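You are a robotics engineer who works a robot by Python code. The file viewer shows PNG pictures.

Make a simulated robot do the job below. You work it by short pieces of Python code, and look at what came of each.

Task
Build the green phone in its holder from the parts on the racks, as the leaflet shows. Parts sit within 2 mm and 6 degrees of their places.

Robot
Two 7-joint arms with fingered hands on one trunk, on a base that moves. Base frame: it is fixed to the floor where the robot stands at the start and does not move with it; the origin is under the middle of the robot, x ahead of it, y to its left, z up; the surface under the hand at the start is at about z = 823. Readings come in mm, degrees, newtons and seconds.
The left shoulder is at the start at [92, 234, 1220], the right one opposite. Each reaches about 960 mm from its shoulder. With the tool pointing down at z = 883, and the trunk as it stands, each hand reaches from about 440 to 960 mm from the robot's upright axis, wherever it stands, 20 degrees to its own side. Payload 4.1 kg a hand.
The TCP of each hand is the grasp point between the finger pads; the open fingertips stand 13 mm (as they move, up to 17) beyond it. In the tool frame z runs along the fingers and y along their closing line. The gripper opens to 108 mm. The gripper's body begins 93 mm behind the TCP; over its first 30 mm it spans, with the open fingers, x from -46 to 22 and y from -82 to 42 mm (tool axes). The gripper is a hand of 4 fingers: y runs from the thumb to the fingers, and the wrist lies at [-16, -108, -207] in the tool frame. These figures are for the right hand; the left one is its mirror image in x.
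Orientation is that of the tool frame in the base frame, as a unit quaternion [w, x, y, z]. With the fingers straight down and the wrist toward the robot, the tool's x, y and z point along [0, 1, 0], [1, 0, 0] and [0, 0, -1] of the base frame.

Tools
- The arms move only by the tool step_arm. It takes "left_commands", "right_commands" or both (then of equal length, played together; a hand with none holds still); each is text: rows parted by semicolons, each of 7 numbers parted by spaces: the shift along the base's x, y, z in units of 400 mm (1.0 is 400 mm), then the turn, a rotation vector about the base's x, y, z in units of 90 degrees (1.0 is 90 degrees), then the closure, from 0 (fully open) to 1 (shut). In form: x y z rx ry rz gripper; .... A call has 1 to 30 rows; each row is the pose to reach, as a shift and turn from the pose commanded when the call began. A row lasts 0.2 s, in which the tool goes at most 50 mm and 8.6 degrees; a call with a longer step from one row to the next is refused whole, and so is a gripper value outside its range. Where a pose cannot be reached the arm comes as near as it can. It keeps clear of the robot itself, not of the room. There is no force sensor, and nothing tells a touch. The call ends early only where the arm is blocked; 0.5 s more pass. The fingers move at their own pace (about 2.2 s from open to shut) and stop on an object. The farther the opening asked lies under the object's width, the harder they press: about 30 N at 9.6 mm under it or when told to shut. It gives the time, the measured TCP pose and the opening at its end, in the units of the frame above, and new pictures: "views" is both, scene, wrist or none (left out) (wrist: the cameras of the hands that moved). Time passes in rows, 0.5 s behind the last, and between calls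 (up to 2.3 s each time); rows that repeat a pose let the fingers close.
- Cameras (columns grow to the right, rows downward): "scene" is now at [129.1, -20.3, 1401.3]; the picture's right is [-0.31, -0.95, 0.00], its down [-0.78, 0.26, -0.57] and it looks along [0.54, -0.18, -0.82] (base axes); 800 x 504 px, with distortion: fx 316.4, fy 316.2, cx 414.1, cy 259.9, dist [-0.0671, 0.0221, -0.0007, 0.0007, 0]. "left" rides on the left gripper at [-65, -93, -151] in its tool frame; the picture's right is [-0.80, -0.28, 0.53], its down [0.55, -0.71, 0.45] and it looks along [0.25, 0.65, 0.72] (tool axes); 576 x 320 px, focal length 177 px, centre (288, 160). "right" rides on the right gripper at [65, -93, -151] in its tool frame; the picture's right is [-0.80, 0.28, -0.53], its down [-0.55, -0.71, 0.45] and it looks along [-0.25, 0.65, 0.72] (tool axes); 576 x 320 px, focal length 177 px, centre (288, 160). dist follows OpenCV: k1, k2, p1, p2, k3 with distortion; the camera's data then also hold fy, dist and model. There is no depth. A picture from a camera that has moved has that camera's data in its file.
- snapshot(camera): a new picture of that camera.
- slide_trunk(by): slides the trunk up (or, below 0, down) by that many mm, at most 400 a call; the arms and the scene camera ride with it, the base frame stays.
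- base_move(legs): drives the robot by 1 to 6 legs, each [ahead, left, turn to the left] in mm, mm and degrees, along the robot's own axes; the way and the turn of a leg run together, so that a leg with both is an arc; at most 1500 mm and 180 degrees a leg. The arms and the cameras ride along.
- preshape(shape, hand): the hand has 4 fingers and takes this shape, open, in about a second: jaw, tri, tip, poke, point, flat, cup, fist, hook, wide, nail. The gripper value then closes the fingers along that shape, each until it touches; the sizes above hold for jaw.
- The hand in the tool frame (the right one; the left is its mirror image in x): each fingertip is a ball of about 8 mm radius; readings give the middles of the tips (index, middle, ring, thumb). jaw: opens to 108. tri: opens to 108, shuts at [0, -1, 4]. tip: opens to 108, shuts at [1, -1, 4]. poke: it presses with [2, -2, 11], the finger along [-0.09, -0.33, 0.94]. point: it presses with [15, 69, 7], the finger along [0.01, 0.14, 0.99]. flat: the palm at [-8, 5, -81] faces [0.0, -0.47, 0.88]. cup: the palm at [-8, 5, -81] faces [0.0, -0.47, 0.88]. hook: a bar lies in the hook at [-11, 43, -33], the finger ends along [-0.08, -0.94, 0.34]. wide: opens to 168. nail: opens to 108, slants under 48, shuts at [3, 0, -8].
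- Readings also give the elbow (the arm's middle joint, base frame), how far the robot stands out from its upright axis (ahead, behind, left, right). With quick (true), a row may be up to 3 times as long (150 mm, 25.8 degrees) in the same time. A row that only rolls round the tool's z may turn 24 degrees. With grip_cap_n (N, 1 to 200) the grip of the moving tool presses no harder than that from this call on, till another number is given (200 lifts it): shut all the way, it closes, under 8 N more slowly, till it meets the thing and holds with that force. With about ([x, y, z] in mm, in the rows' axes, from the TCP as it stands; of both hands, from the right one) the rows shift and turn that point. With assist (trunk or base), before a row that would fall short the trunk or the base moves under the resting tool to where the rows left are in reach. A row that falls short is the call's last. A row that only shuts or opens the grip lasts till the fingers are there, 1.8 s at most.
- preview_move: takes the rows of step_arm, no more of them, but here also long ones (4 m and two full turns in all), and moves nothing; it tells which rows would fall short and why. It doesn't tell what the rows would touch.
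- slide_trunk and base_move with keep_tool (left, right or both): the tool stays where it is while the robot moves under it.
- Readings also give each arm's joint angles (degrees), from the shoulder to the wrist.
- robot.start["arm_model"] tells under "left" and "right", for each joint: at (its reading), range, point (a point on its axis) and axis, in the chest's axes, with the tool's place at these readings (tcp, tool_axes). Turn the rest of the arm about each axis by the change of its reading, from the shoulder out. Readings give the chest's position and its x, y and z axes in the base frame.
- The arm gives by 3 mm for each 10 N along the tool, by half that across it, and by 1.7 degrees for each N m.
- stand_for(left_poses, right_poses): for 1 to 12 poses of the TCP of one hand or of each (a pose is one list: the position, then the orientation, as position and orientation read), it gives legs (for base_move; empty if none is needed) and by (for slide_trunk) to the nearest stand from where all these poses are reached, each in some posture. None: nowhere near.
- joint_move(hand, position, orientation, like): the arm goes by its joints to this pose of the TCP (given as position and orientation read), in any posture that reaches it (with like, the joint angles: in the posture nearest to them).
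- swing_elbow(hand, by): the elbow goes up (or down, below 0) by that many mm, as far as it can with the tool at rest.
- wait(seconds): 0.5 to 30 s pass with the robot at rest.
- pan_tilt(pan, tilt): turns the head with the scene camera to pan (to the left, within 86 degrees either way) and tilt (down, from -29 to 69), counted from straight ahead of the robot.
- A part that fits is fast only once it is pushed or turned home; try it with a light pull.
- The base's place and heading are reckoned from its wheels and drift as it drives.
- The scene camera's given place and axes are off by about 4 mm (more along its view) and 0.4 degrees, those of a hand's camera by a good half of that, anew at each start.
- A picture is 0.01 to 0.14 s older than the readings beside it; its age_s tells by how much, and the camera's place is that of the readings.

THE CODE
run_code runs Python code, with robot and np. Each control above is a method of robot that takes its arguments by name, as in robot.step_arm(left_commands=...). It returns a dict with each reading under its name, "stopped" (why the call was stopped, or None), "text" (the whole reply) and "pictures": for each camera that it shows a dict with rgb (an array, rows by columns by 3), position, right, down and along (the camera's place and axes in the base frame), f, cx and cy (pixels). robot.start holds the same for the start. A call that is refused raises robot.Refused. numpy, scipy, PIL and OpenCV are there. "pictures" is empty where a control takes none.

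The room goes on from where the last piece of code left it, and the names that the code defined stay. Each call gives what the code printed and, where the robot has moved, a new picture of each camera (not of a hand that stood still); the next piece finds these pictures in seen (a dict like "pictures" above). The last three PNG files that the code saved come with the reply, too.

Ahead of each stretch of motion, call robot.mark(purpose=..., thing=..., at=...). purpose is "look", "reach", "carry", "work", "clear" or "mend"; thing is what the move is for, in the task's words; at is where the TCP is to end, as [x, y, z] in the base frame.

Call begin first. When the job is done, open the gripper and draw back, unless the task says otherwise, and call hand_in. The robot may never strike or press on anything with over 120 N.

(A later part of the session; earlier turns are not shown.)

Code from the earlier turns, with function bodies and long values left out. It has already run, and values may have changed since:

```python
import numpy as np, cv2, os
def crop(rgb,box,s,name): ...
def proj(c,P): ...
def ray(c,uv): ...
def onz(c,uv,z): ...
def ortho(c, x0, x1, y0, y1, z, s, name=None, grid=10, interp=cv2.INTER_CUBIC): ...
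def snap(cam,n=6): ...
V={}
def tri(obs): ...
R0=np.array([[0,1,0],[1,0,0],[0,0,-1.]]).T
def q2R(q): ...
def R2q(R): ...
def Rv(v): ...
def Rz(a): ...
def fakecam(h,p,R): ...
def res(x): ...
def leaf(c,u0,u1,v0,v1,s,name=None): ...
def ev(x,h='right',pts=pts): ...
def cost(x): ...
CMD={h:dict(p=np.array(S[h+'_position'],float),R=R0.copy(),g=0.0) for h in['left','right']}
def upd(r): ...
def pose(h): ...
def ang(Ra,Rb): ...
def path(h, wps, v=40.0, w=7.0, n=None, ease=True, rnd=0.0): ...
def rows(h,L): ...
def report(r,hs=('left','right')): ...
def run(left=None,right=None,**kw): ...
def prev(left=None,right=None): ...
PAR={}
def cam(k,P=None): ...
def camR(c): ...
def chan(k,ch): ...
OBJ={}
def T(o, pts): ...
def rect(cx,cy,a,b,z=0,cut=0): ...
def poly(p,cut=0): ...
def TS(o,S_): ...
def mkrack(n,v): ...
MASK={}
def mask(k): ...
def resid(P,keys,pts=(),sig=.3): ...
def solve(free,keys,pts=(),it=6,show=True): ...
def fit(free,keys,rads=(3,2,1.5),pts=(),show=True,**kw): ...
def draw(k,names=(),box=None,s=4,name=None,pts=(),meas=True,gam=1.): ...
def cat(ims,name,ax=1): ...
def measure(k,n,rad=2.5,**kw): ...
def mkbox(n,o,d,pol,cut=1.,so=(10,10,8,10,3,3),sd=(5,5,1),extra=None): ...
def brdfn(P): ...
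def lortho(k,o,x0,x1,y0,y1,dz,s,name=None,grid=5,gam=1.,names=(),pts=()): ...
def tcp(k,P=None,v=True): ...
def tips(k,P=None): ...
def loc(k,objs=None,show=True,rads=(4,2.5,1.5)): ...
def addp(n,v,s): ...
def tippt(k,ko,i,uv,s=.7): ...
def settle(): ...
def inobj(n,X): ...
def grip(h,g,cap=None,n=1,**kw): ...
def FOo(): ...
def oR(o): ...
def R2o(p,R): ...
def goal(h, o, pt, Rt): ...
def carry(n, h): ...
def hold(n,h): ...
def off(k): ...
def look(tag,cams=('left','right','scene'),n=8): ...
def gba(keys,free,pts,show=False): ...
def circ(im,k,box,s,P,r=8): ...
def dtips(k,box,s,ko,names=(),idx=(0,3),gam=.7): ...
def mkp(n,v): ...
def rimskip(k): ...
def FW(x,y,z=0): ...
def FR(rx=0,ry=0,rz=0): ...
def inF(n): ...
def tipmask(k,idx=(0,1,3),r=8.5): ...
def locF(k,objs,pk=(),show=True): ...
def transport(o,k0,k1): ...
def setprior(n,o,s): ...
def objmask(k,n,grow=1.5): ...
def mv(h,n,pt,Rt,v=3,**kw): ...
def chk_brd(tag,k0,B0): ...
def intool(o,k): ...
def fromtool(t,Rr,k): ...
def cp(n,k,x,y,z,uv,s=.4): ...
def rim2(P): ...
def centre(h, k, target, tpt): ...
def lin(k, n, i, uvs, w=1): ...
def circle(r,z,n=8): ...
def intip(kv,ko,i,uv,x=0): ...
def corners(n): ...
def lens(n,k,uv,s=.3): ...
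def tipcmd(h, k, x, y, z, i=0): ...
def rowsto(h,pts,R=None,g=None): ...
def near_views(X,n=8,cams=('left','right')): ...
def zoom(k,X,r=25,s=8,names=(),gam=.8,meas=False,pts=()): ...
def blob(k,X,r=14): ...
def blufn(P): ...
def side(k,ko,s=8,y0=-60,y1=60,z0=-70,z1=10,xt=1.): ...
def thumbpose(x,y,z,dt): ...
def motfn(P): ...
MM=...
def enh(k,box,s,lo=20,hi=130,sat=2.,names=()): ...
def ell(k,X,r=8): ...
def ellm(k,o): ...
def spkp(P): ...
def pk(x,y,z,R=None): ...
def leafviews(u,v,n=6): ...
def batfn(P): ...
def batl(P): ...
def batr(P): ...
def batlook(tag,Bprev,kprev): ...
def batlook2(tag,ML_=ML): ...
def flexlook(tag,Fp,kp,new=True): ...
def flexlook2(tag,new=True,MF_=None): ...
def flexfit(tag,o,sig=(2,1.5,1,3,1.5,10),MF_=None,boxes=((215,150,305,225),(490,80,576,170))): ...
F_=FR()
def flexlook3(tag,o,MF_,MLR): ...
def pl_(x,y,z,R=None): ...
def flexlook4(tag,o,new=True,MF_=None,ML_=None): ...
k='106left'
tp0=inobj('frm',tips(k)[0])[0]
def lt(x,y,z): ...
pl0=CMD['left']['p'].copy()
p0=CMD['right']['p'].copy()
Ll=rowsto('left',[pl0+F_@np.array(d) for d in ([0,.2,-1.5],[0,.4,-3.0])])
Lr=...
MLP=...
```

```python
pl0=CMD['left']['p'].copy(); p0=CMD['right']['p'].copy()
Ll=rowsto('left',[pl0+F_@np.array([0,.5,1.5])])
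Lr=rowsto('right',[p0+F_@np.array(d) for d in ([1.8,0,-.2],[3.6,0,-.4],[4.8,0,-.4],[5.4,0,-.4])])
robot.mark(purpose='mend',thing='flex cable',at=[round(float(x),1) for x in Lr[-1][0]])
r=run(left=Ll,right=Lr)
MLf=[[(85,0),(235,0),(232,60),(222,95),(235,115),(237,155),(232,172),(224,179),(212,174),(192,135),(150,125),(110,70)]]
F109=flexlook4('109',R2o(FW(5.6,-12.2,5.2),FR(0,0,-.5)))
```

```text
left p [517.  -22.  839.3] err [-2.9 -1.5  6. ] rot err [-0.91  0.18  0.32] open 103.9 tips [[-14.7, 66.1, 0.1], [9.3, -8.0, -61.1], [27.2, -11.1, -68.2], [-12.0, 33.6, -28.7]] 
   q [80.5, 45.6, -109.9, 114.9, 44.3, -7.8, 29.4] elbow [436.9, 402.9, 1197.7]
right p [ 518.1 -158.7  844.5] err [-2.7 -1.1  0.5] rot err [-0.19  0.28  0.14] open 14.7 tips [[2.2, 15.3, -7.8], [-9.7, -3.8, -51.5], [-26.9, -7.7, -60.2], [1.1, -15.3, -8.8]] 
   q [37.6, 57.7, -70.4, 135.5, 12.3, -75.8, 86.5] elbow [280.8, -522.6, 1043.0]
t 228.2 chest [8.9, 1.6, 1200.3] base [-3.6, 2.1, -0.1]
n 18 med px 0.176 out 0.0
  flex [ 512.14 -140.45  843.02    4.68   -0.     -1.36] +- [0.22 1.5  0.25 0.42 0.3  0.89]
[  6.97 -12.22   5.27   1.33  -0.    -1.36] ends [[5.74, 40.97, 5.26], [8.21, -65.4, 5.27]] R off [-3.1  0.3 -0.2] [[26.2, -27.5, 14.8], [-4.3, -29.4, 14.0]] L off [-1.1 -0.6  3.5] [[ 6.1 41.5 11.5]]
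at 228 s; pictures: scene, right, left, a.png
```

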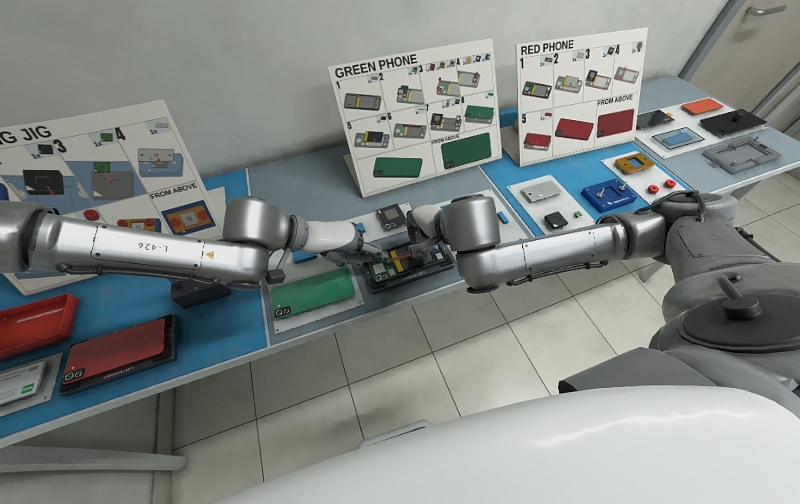

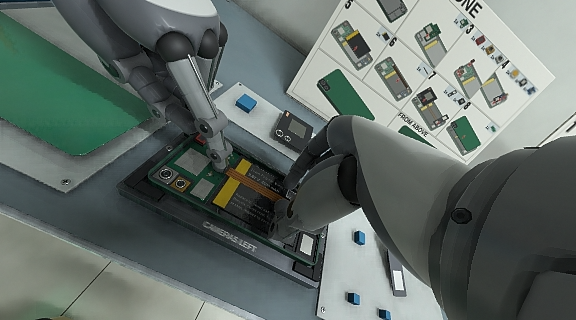

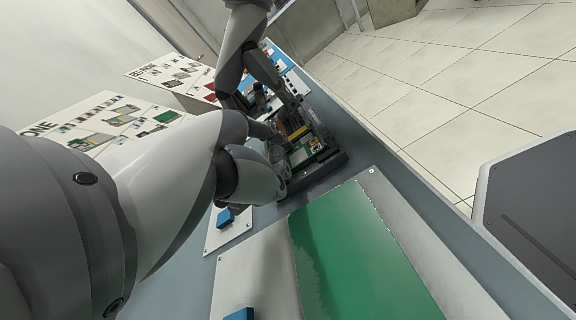

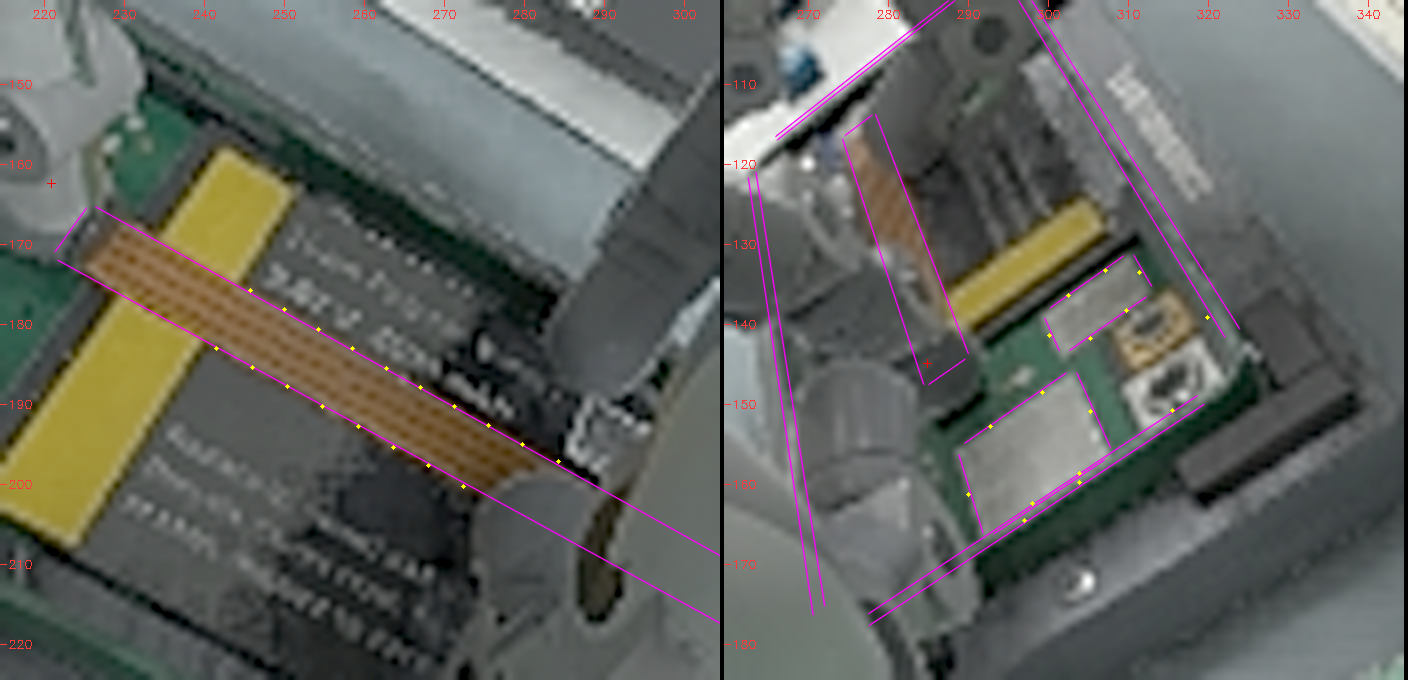

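```python
print(near_views(PAR['brk'][:3],14)); print(OBJ['brk'][1])
ks=['58right','59right','73right','74right','88left','93left','42right','3right','10right','34right','8left','96right']
setprior('brk',PAR['brk'],[2,2,2,2,2,2]); setprior('brkd',[69,22.3,1.6],[1,1,1])
fit(['brk','brkd','brkx'],[(k,'brk') for k in ks],rads=(2,1.3),thr=3)
cat([cat([zoom(k,PAR['brk'][:3],52,5,nm) for k in kk],None) for kk,nm in((['59right','88left','10right'],[]),(['42right','34right','73right'],[]))],'a.png',0)
print(T(PAR['brk'],[[i*34.6,j*11.2,-PAR['brkd'][2]] for i in(-1,1) for j in(-1,1)]).round(1))
```

```text
[(127, 152, '43right', [225.0, 258.0], 75), (132, 159, '44right', [222.0, 259.0], 76), (136, 153, '59right', [223.0, 222.0], 73), (136, 153, '60right', [224.0, 223.0], 73), (138, 166, '42right', [222.0, 258.0], 76), (151, 172, '58right', [217.0, 228.0], 75), (155, 179, '74right', [298.0, 261.0], 55), (156, 180, '75right', [297.0, 262.0], 56), (158, 284, '10left', [529.0, 57.0], 41), (158, 284, '8left', [529.0, 57.0], 41), (159, 284, '7left', [529.0, 57.0], 41), (159, 284, '9left', [529.0, 57.0], 41), (162, 188, '73right', [294.0, 264.0], 57), (163, 240, '92left', [465.0, 89.0], 47)]
[('L', -1), ('L', -1), ('L', -1), ('L', -1), ('L', -1), ('L', -1), ('L', -1), ('L', -1), ('L', 1), ('L', 1), ('L', 1), ('L', 1), ('L', 1), ('L', 1), ('L', 1), ('L', 1)]
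n 450 med px 0.104 out 0.03
  brk [ 534.86 -330.89  833.59   21.69   -6.08  -12.87] +- [0.04 0.03 0.04 0.07 0.26 0.1 ]
  brkd [69.04 22.12  2.62] +- [0.07 0.06 0.12]
  brkx [ 20.56  -0.29  17.14  12.07 -18.06  -0.29  20.1   14.04] +- [0.06 0.05 0.1  0.08 0.05 0.04 0.08 0.06]
[[ 508.3 -354.2  824.5]
 [ 500.3 -333.4  822.2]
 [ 570.7 -328.5  839.9]
 [ 562.7 -307.7  837.6]]
at 228 s; pictures: a.png
```

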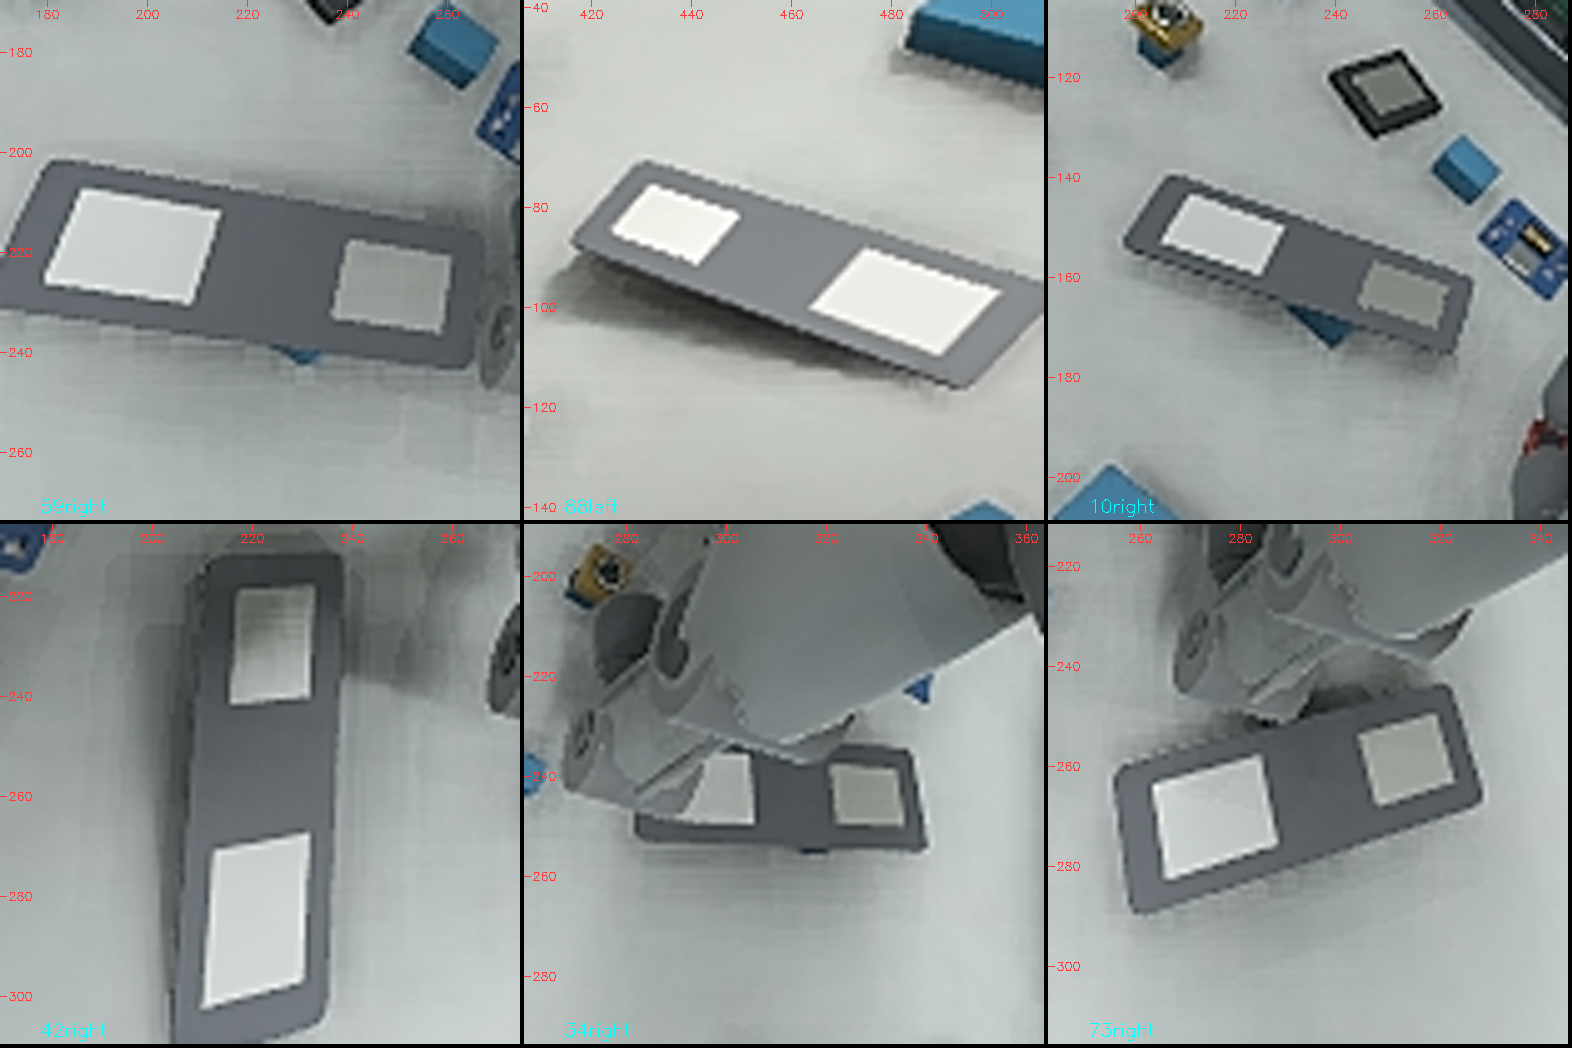

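```python
print(leafviews(290,140,10))
def leafavg(k,*a):
    c=dict(cam(k)); c['rgb']=np.clip(V[k]['avg'],0,255).astype(np.uint8); return leaf(c,*a)
cat([leafavg(k,205,320,100,190,6) for k in ['98right','86right']],'a.png')
PAR['brkd'][2]=.9
BRK0=PAR['brk'].copy(); Rk=oR(BRK0)@Rz(-90)@R0
pk0=BRK0[:3]-Rk@np.array([-2,0,4.])
print(pk0,R2q(Rk))
Rend=FR()@Rz(90)@R0; pend=FW(0,-68,16)
sv=dict(CMD['right'])
L=path('right',[(sv['p']+[-3,0,30],None,None,20),(pk0+[-8,0,40],Rk,.6,30),(pk0,Rk,.6,15)],w=8)
print(len(L)); pv=prev(right=L)
L2=[L[len(L)//2],L[-3],L[-1],(pk0+[0,0,40],Rk,1.)]+[(pk0+(pend-pk0)*t+[0,0,30],Rz(-68.3+161.65*t)@R0,1.) for t in np.linspace(.1,1,10)]+[(pend,Rend,1.)]
pv=prev(right=L2)
```

```text
[(212, 254, '1right', [171.0, 145.0], 47), (233, 316, '43right', [361.0, 15.0], 6), (238, 317, '44right', [357.0, 21.0], 7), (245, 319, '42right', [353.0, 27.0], 8), (261, 329, '97right', [408.0, 96.0], 5), (261, 329, '98right', [407.0, 96.0], 6), (267, 330, '96right', [402.0, 100.0], 7), (271, 324, '86right', [392.0, 110.0], 14), (272, 325, '88right', [392.0, 110.0], 14), (272, 325, '89right', [392.0, 110.0], 14)]
[ 535.6811973  -330.08201715  837.90887832] [0.03089288192857369, 0.9745694971267937, 0.1867292557075701, 0.11996712124191491]
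15
every row is in reach
right fingertips at the last pose, as now bent (base frame): [[539.0, -344.0, 848.0], [511.0, -330.0, 885.0], [492.0, -333.0, 890.0], [527.0, -317.0, 846.0]]
every row is in reach
right fingertips at the last pose, as now bent (base frame): [[504.0, -183.0, 862.0], [517.0, -201.0, 905.0], [534.0, -204.0, 914.0], [506.0, -213.0, 863.0]]
at 228 s; pictures: scene, a.png
```

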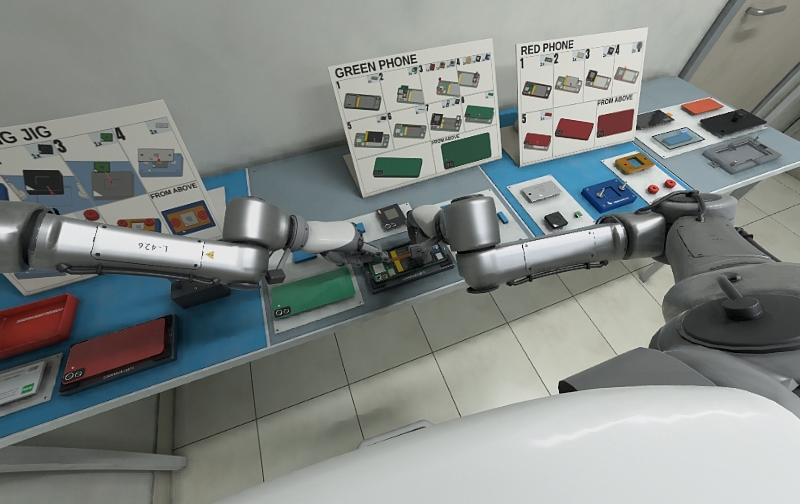

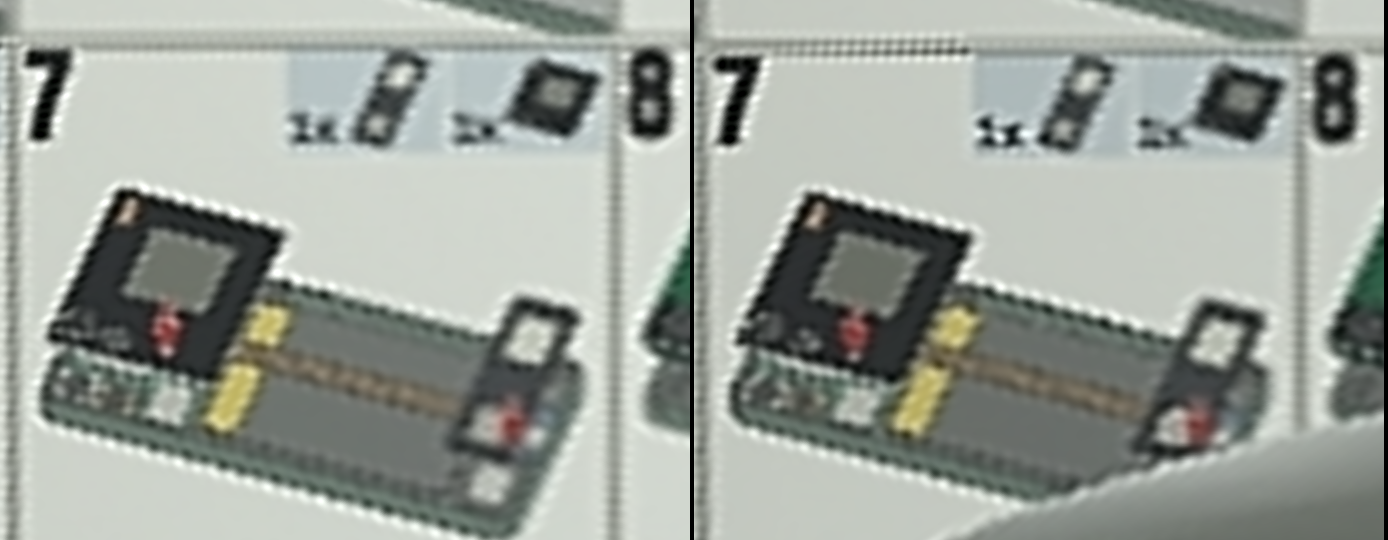

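```python
p0=CMD['right']['p'].copy(); R_=CMD['right']['R']; gr=CMD['right']['g']
robot.mark(purpose='clear',thing='flex cable',at=[572,-285,885])
Lr=rowsto('right',[p0+F_@np.array(d) for d in ([-1,-1.5,0],[-2.5,-3,.3],[-3.5,-4,2.5])])
sv=dict(CMD['right']); CMD['right']=dict(p=Lr[-1][0],R=R_,g=gr)
Lr+=path('right',[(p0+[-2,-12,24],None,None,12),([572,-285,885],Rz(-12)@R0,None,32)],w=5,rnd=.7); CMD['right']=sv
r=run(right=Lr)
look('110')
cat([draw('110right',[],(0,100,240,320),4,gam=.6),draw('110left',[],(240,80,345,185),8,gam=.6)],'b.png');
```

```text
right p [ 570.6 -285.3  884.5] err [-1.4 -0.3 -0.5] rot err [ 0.23 -0.11  0.07] open 14.5 tips [[2.2, 15.3, -7.8], [-9.7, -3.8, -51.5], [-26.9, -7.7, -60.2], [1.1, -15.3, -8.8]] 
   q [41.3, 69.4, -62.7, 131.1, 28.0, -77.9, 88.9] elbow [262.8, -562.1, 1117.0]
t 230.8 chest [8.8, 2.8, 1202.1] base [-3.6, 2.1, -0.1]
at 231 s; pictures: scene, right, left, b.png
```

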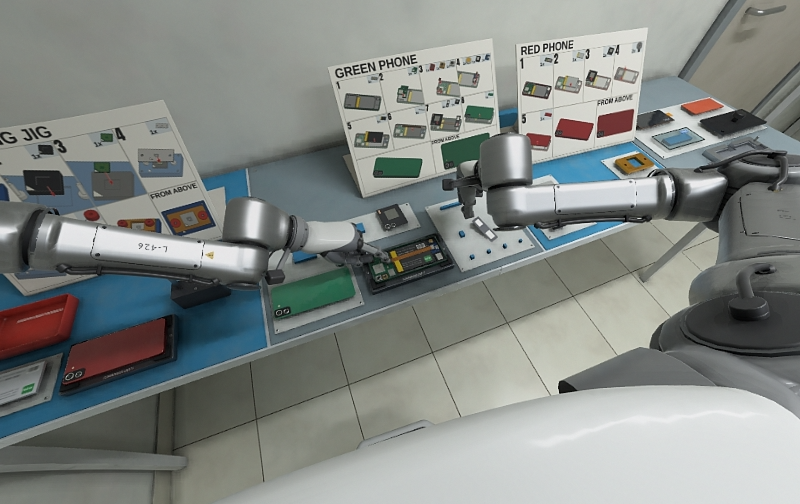

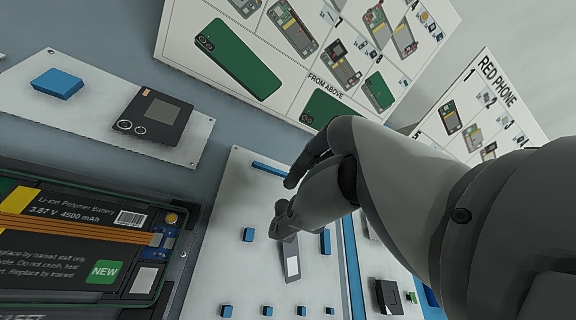

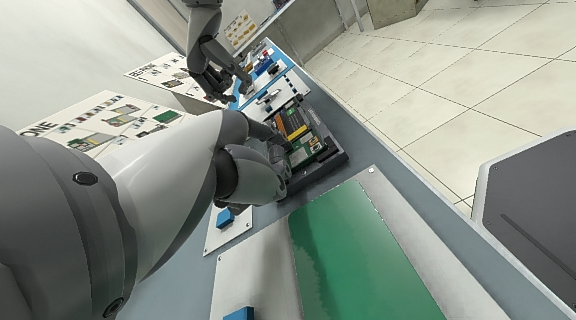

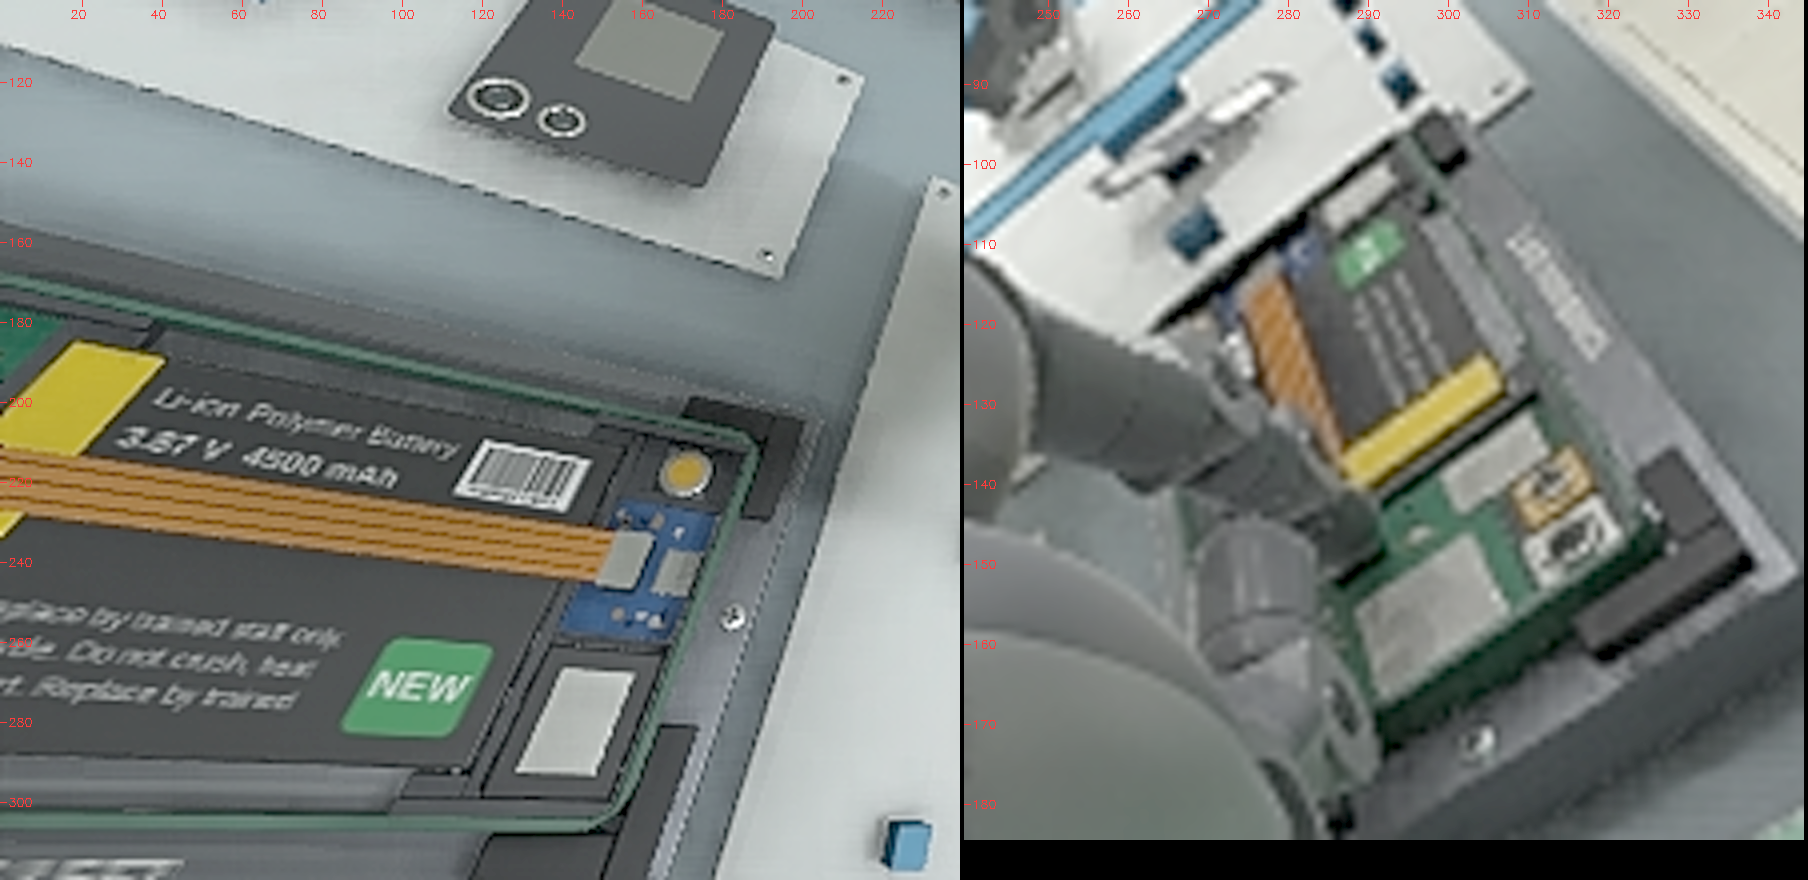

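```python
print(OBJ['flexe'][0](PAR).shape, [k for k in PAR if 'flex' in k]); 
MASK['110right']=MM
k='110right'
print([ (kk,len(v)) for kk,v in MASK.items()][-6:])
draw(k,['flexe','rim2','shl'],s=2,name='a.png',meas=False);
```

```text
(4, 2, 3) ['flex', 'flexd']
[('107left', 1), ('108right', 3), ('108left', 1), ('109right', 3), ('109left', 1), ('110right', 2)]
at 231 s; pictures: a.png
```

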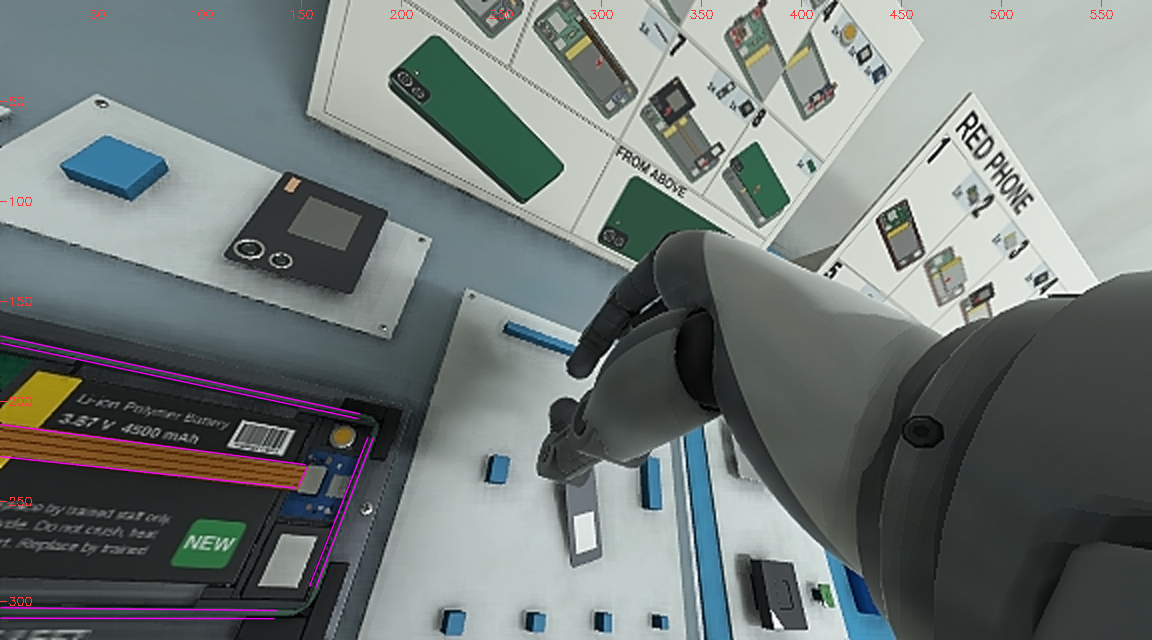

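```python
k='110right'
locF(k,['rim2','top','rB','rC','batl','spkp','blu'] if False else ['rim2','top','batl','spkp','blu'])
print(PAR['v_'+k].round(2))
print(inF('flex'),PAR['flexd'])
im=lortho(k,PAR['frm'],-25,30,-85,-25,5.25,12,names=['flexe','blu'],pts=[FW(6.37,-65.2,5.25)],gam=.8)
im2=lortho(k,PAR['frm'],-25,30,-85,-25,5.25,12,gam=.8)
cat([im,im2],'a.png');
```

```text
n 133 med px 0.106 out 0.0
  v_110right [ 0.19 -0.36 -1.47  0.04  0.11 -0.09] +- [0.23 0.26 0.21 0.05 0.08 0.06]
[ 0.19 -0.36 -1.47  0.04  0.11 -0.09]
[  6.97 -12.22   5.27   1.33  -0.    -1.36] [ 8.94435741 99.0868483   0.52928755]
at 231 s; pictures: a.png
```

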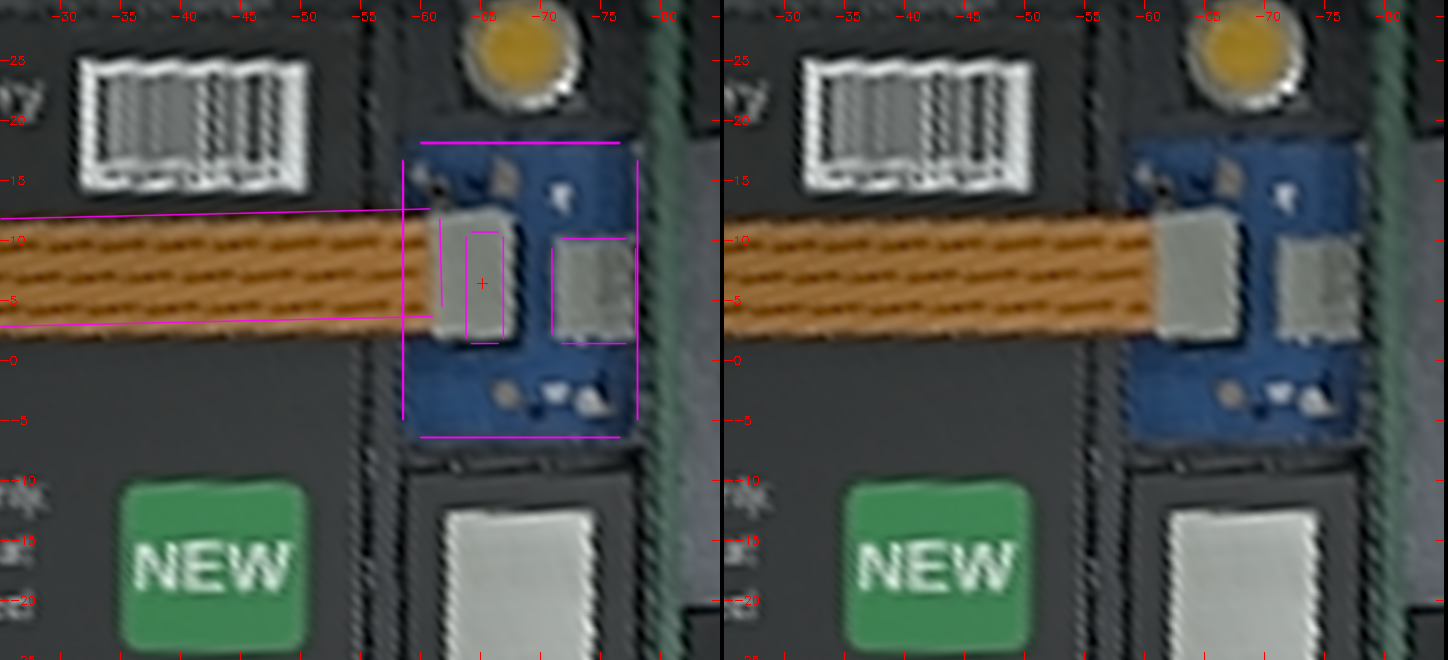

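```python
MASK['110left']=MASK['109left']
locF('110left',['rim2','top','batl','spkp','blu','back'])
setprior('flex',PAR['flex'],[2,.3,.5,3,.3,1])
fit(['flex'],[('110right','flexe'),('110left','flexe')],rads=(3,2,1.5))
print(inF('flex'))
for s in (1,-1): print(inobj('frm',T(PAR['flex'],np.array([[0,s*53.2,0]]))).round(2))
draw('110left',['flexe','rim2'],s=2,name='a.png',meas=False);
print(inobj('frm',tcp('110left')[0]+tcp('110left')[1]@np.array([-15,68,-.5])).round(2), inobj('frm',tips('110left')).round(1))
```

```text
n 48 med px 0.053 out 0.0
  v_110left [0.15 0.46 0.33 0.1  0.07 0.06] +- [0.28 0.25 0.25 0.09 0.09 0.09]
n 45 med px 0.247 out 0.0
  flex [ 511.6  -139.97  844.06    3.96   -0.07   -2.13] +- [0.06 0.15 0.45 0.09 0.3  0.98]
[  6.46 -11.71   6.31   0.62  -0.07  -2.13]
[[ 5.88 41.49  6.25]]
[[  7.03 -64.91   6.37]]
[[ 6.32 39.73 11.73]] [[  6.2  41.   10.9]
 [ 30.4 125.8  57. ]
 [ 48.3 130.3  63.3]
 [  9.2  78.8  33. ]]
at 231 s; pictures: a.png
```

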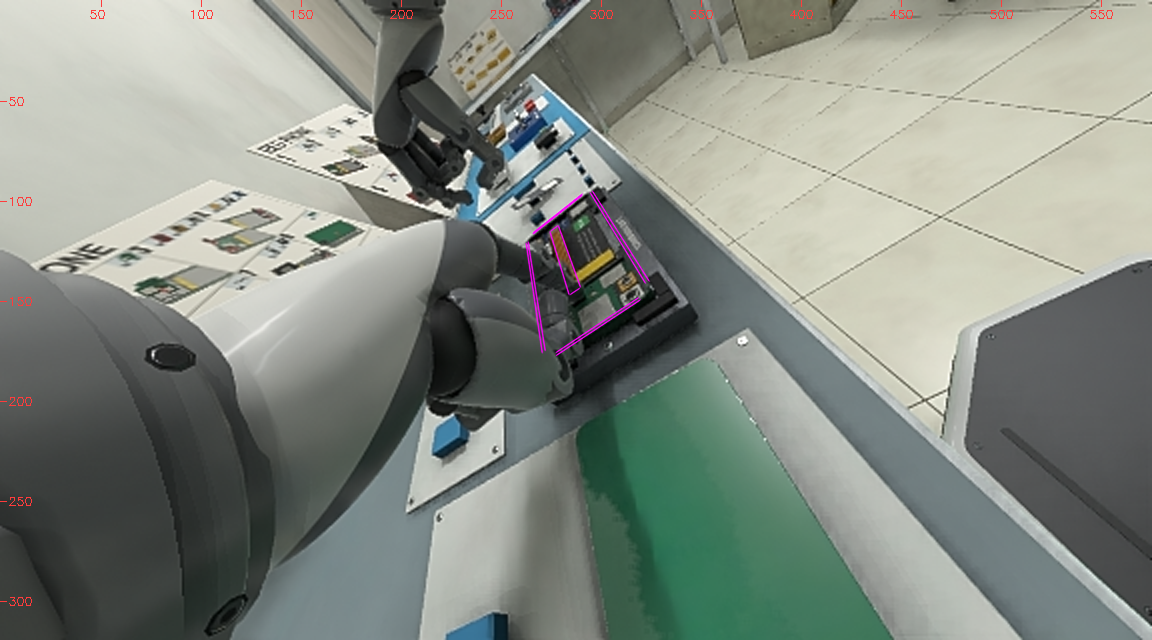

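```python
c0=CMD['left']['p'].copy()
tipc=inobj('frm',c0+CMD['left']['R']@np.array([-15,68,-.5])+np.array([-1.8,.4,.9]))[0]; print('cmd tip',tipc.round(2), 'off',off('110left').round(2))
print([ (kk,off(kk).round(2)) for kk in ['105left','106left','107left','108left','109left']])
robot.mark(purpose='work',thing='flex cable left plug',at=(c0+[0,0,-2.5]).tolist())
r=run(left=rowsto('left',[c0+[0,0,-1.5],c0+[0,0,-2.7],c0+[0,0,-2.7]]),grip_cap_n=25)
look('111',('left','right'))
print(r['text'][:600])
```

```text
cmd tip [ 4.93 40.65  8.74] off [-0.73 -0.56  2.92]
[('105left', array([-2.2 ,  0.16, -0.13])), ('106left', array([-0.9 ,  1.92,  0.74])), ('107left', array([-1.37,  0.86,  1.96])), ('108left', array([-1.35, -0.36,  3.3 ])), ('109left', array([-1.1 , -0.59,  3.45]))]
left p [518.6 -22.9 836.6] err [-1.3 -2.4  6. ] rot err [-1.02  0.05  0.21] open 0.2 tips [[-15.1, 68.3, 0.2], [9.3, -8.0, -61.1], [27.2, -11.1, -68.2], [-12.0, 33.6, -28.7]] 
   q [80.3, 45.5, -110.0, 114.5, 44.3, -7.4, 29.2] elbow [434.9, 401.8, 1198.7]
t 231.6 chest [8.5, 3.0, 1202.1] base [-3.6, 2.1, -0.1]
clock: 231.6
left_position: [518.6, -22.9, 836.6]
left_orientation: [0.096, 0.995, 0.031, 0.002]
left_opening: 0.2
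left_shape: point
left_fingertips: [[-15.1, 68.3, 0.2], [9.3, -8.0, -61.1], [27.2, -11.1, -68.2], [-12.0, 33.6, -28.7]]
left_joint angles: [80.3, 45.5, -110.0, 114.5, 44.3, -7.4, 29.2]
left_elbow: [434.9, 401.8, 1198.7]
right_position: [570.5, -285.1, 884.5]
right_orientation: [0.0, 0.776, 0.63, 0.003]
right_opening: 14.5
right_shape: nail
right_fingertips: [[2.2, 15.3, -7.8], [-9.7, -3.8, -51.5], [-26.9, -7.7, -60.2], [1.1, -15.3, -8.8]]
right_joint angles: [41.3, 69.3, -62.8, 13
at 232 s; pictures: scene
```

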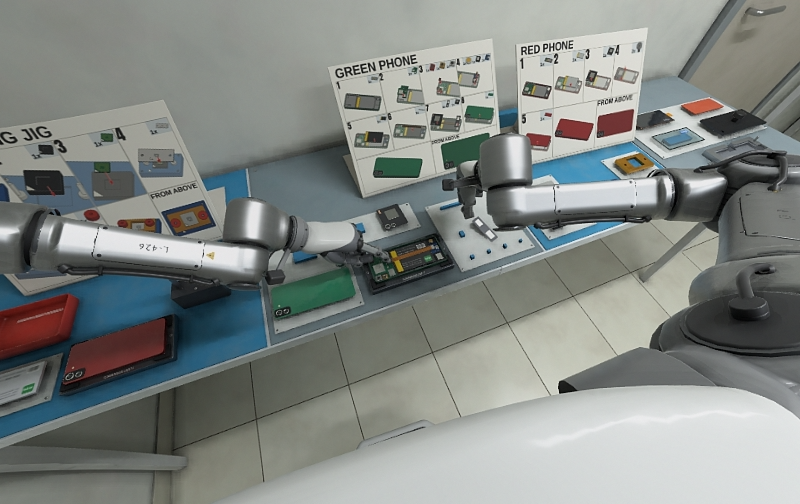

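```python
OFFL=np.array([-1.5,.6,.5]); TPL=np.array([-15,68,-.5])
pa=pl_(6,40.5,22); pb=pl_(6.8,-64.7,24); pc=pl_(6.8,-64.7,17)
robot.mark(purpose='reach',thing='flex cable right plug',at=pc.tolist())
L=path('left',[(pa,None,None,12),(pb,None,None,35),(pc,None,None,8)],rnd=.4)
print(len(L)); r=run(left=L); look('112',('left','right'))
MASK['112left']=MLP; MASK['112right']=MM
draw('112left',['flexe','rim2'],s=2,name='a.png',meas=False);draw('112right',['flexe','rim2'],s=2,name='b.png',meas=False);
```

```text
7
left p [ 524.9 -126.8  842.7] err [-2.7 -1.   0.7] rot err [-0.1   0.08  0.21] open 0.2 tips [[-15.1, 68.3, 0.2], [9.3, -8.0, -61.1], [27.2, -11.1, -68.2], [-12.0, 33.6, -28.7]] 
   q [81.9, 31.9, -105.0, 107.0, 46.7, -14.2, 33.9] elbow [463.2, 317.1, 1180.8]
t 234.0 chest [8.1, 2.2, 1201.3] base [-3.6, 2.1, -0.1]
at 234 s; pictures: scene, left, a.png, b.png
```

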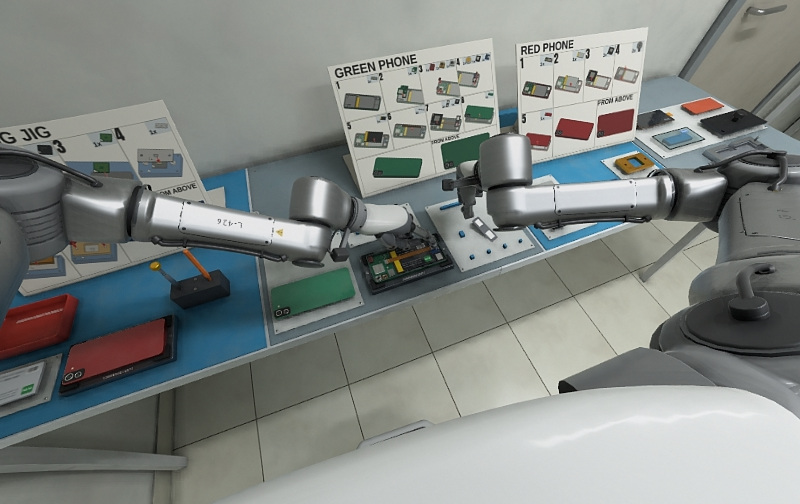

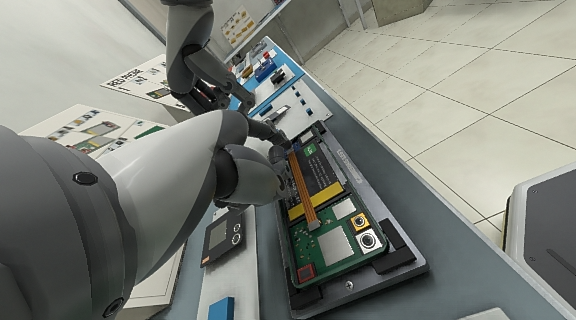

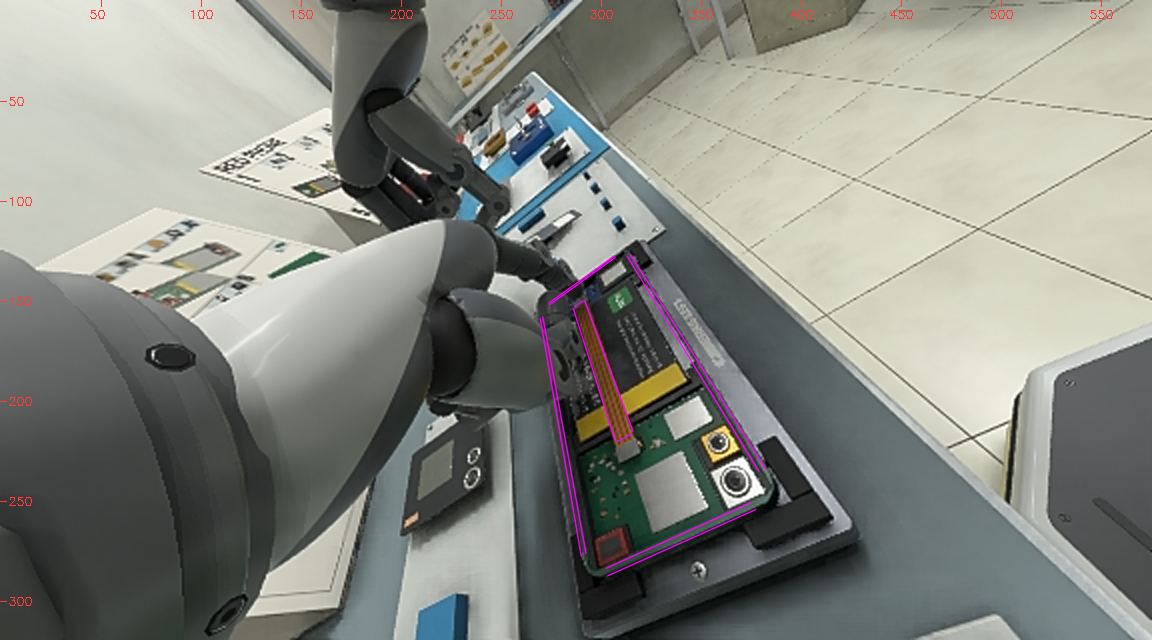

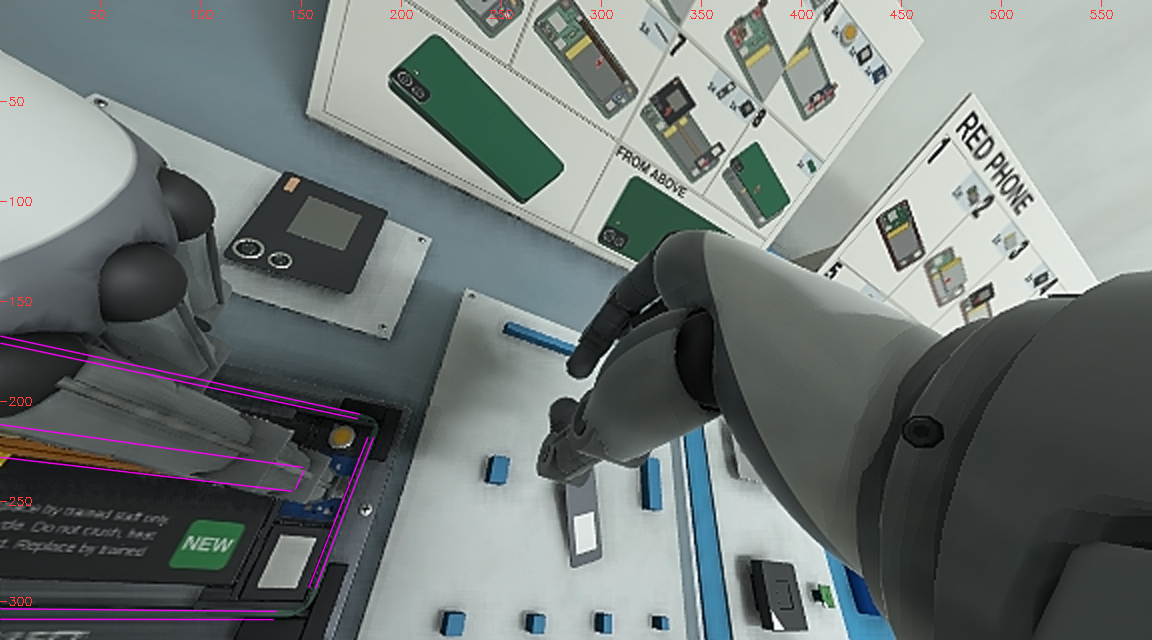

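```python
k='112left'
locF(k,['rim2','top','batl','spkp','rA'])
p,R=tcp(k); tp=inobj('frm',p+R@TPL)[0]; print(tp.round(2), off(k).round(2))
setprior('flex',PAR['flex'],[2,.3,.5,3,.3,1])
fit(['flex'],[('110right','flexe'),(k,'flexe')],rads=(3,2,1.5))
print(inF('flex'))
for s in (1,-1): print(inobj('frm',T(PAR['flex'],np.array([[0,s*53.2,0]]))).round(2))
im=lortho(k,PAR['frm'],-25,30,10,70,5.25,12,names=['flexe'],pts=[FW(5.95,40.9,5.25)],gam=.8)
im2=zoom(k,FW(6.8,-64.7,10),r=25,s=12,pts=[p+R@TPL,FW(6.8,-64.7,5.3)])
cat([im,im2],'a.png');
```

```text
n 59 med px 0.127 out 0.0
  v_112left [0.06 0.66 0.57 0.06 0.12 0.04] +- [0.2  0.24 0.13 0.07 0.05 0.06]
[  6.01 -65.14  16.85] [-2.49  0.12  0.18]
n 59 med px 0.199 out 0.02
  flex [ 511.49 -139.91  845.09    3.87    0.2    -3.05] +- [0.05 0.14 0.29 0.08 0.28 0.96]
[  6.35 -11.65   7.34   0.52   0.2   -3.05]
[[ 5.86 41.55  7.53]]
[[  6.84 -64.84   7.15]]
at 234 s; pictures: a.png
```

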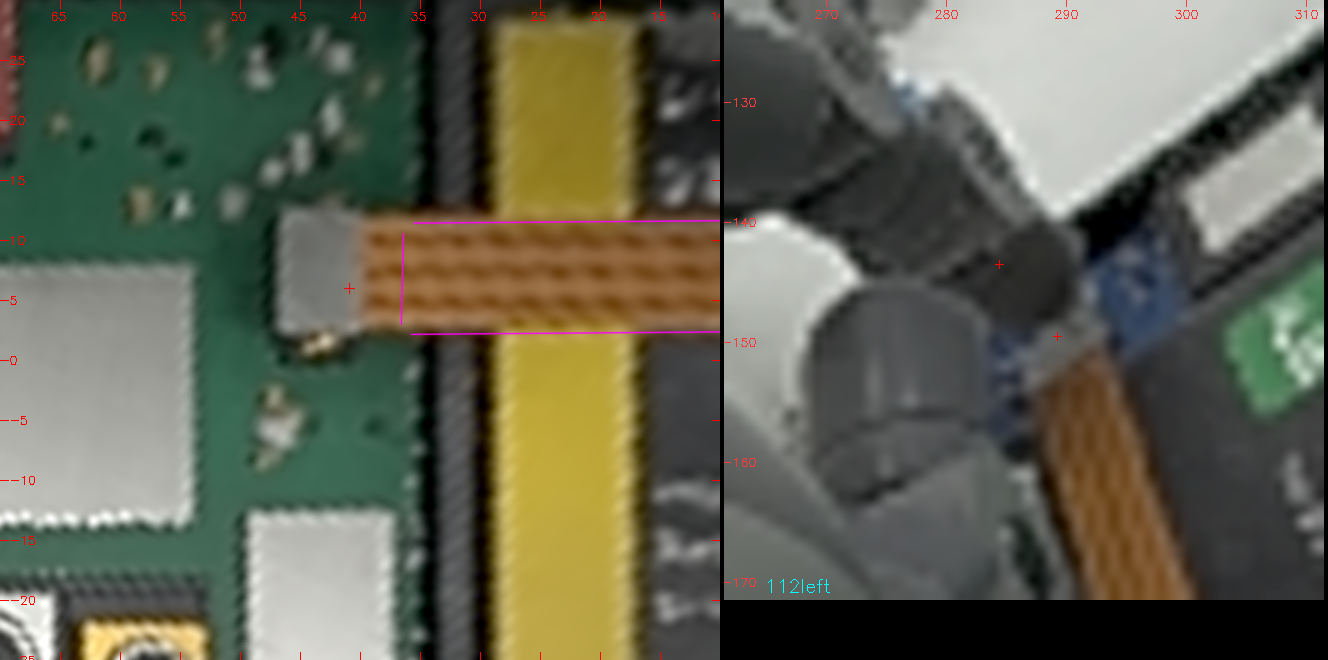

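```python
for kk in ['111right','112right']:
    MASK[kk]=MM; cam(kk); PAR['v_'+kk]=PAR['v_110right'].copy()
print(inobj('frm',cam('112left')['position']).round(0), inobj('frm',cam('110right')['position']).round(0))
ims=[lortho(kk,PAR['frm'],-12,24,-80,-50,5.25,14,pts=[FW(6.37,-65.2,5.25)],gam=.8) for kk in ['110right','111right','112left']]
a=cat(ims,None)
ims=[lortho(kk,PAR['frm'],-12,24,10,60,5.25,8.4,pts=[FW(5.95,40.9,5.25)],gam=.8) for kk in ['110right','112right','112left']]
b=cat(ims,None)
cat([a,b],'a.png',0);
print(inF('brd'),inF('blu'),inF('bat'))
```

```text
[[-43. 119. 135.]] [[-14. -75. 201.]]
[ 0.34 55.59  0.81  0.23  0.09  0.13] [  6.3 -68.2   0.8   0.    0.    0. ] [  0.2 -13.2   4.7   0.    0.    0. ]
at 234 s; pictures: a.png
```

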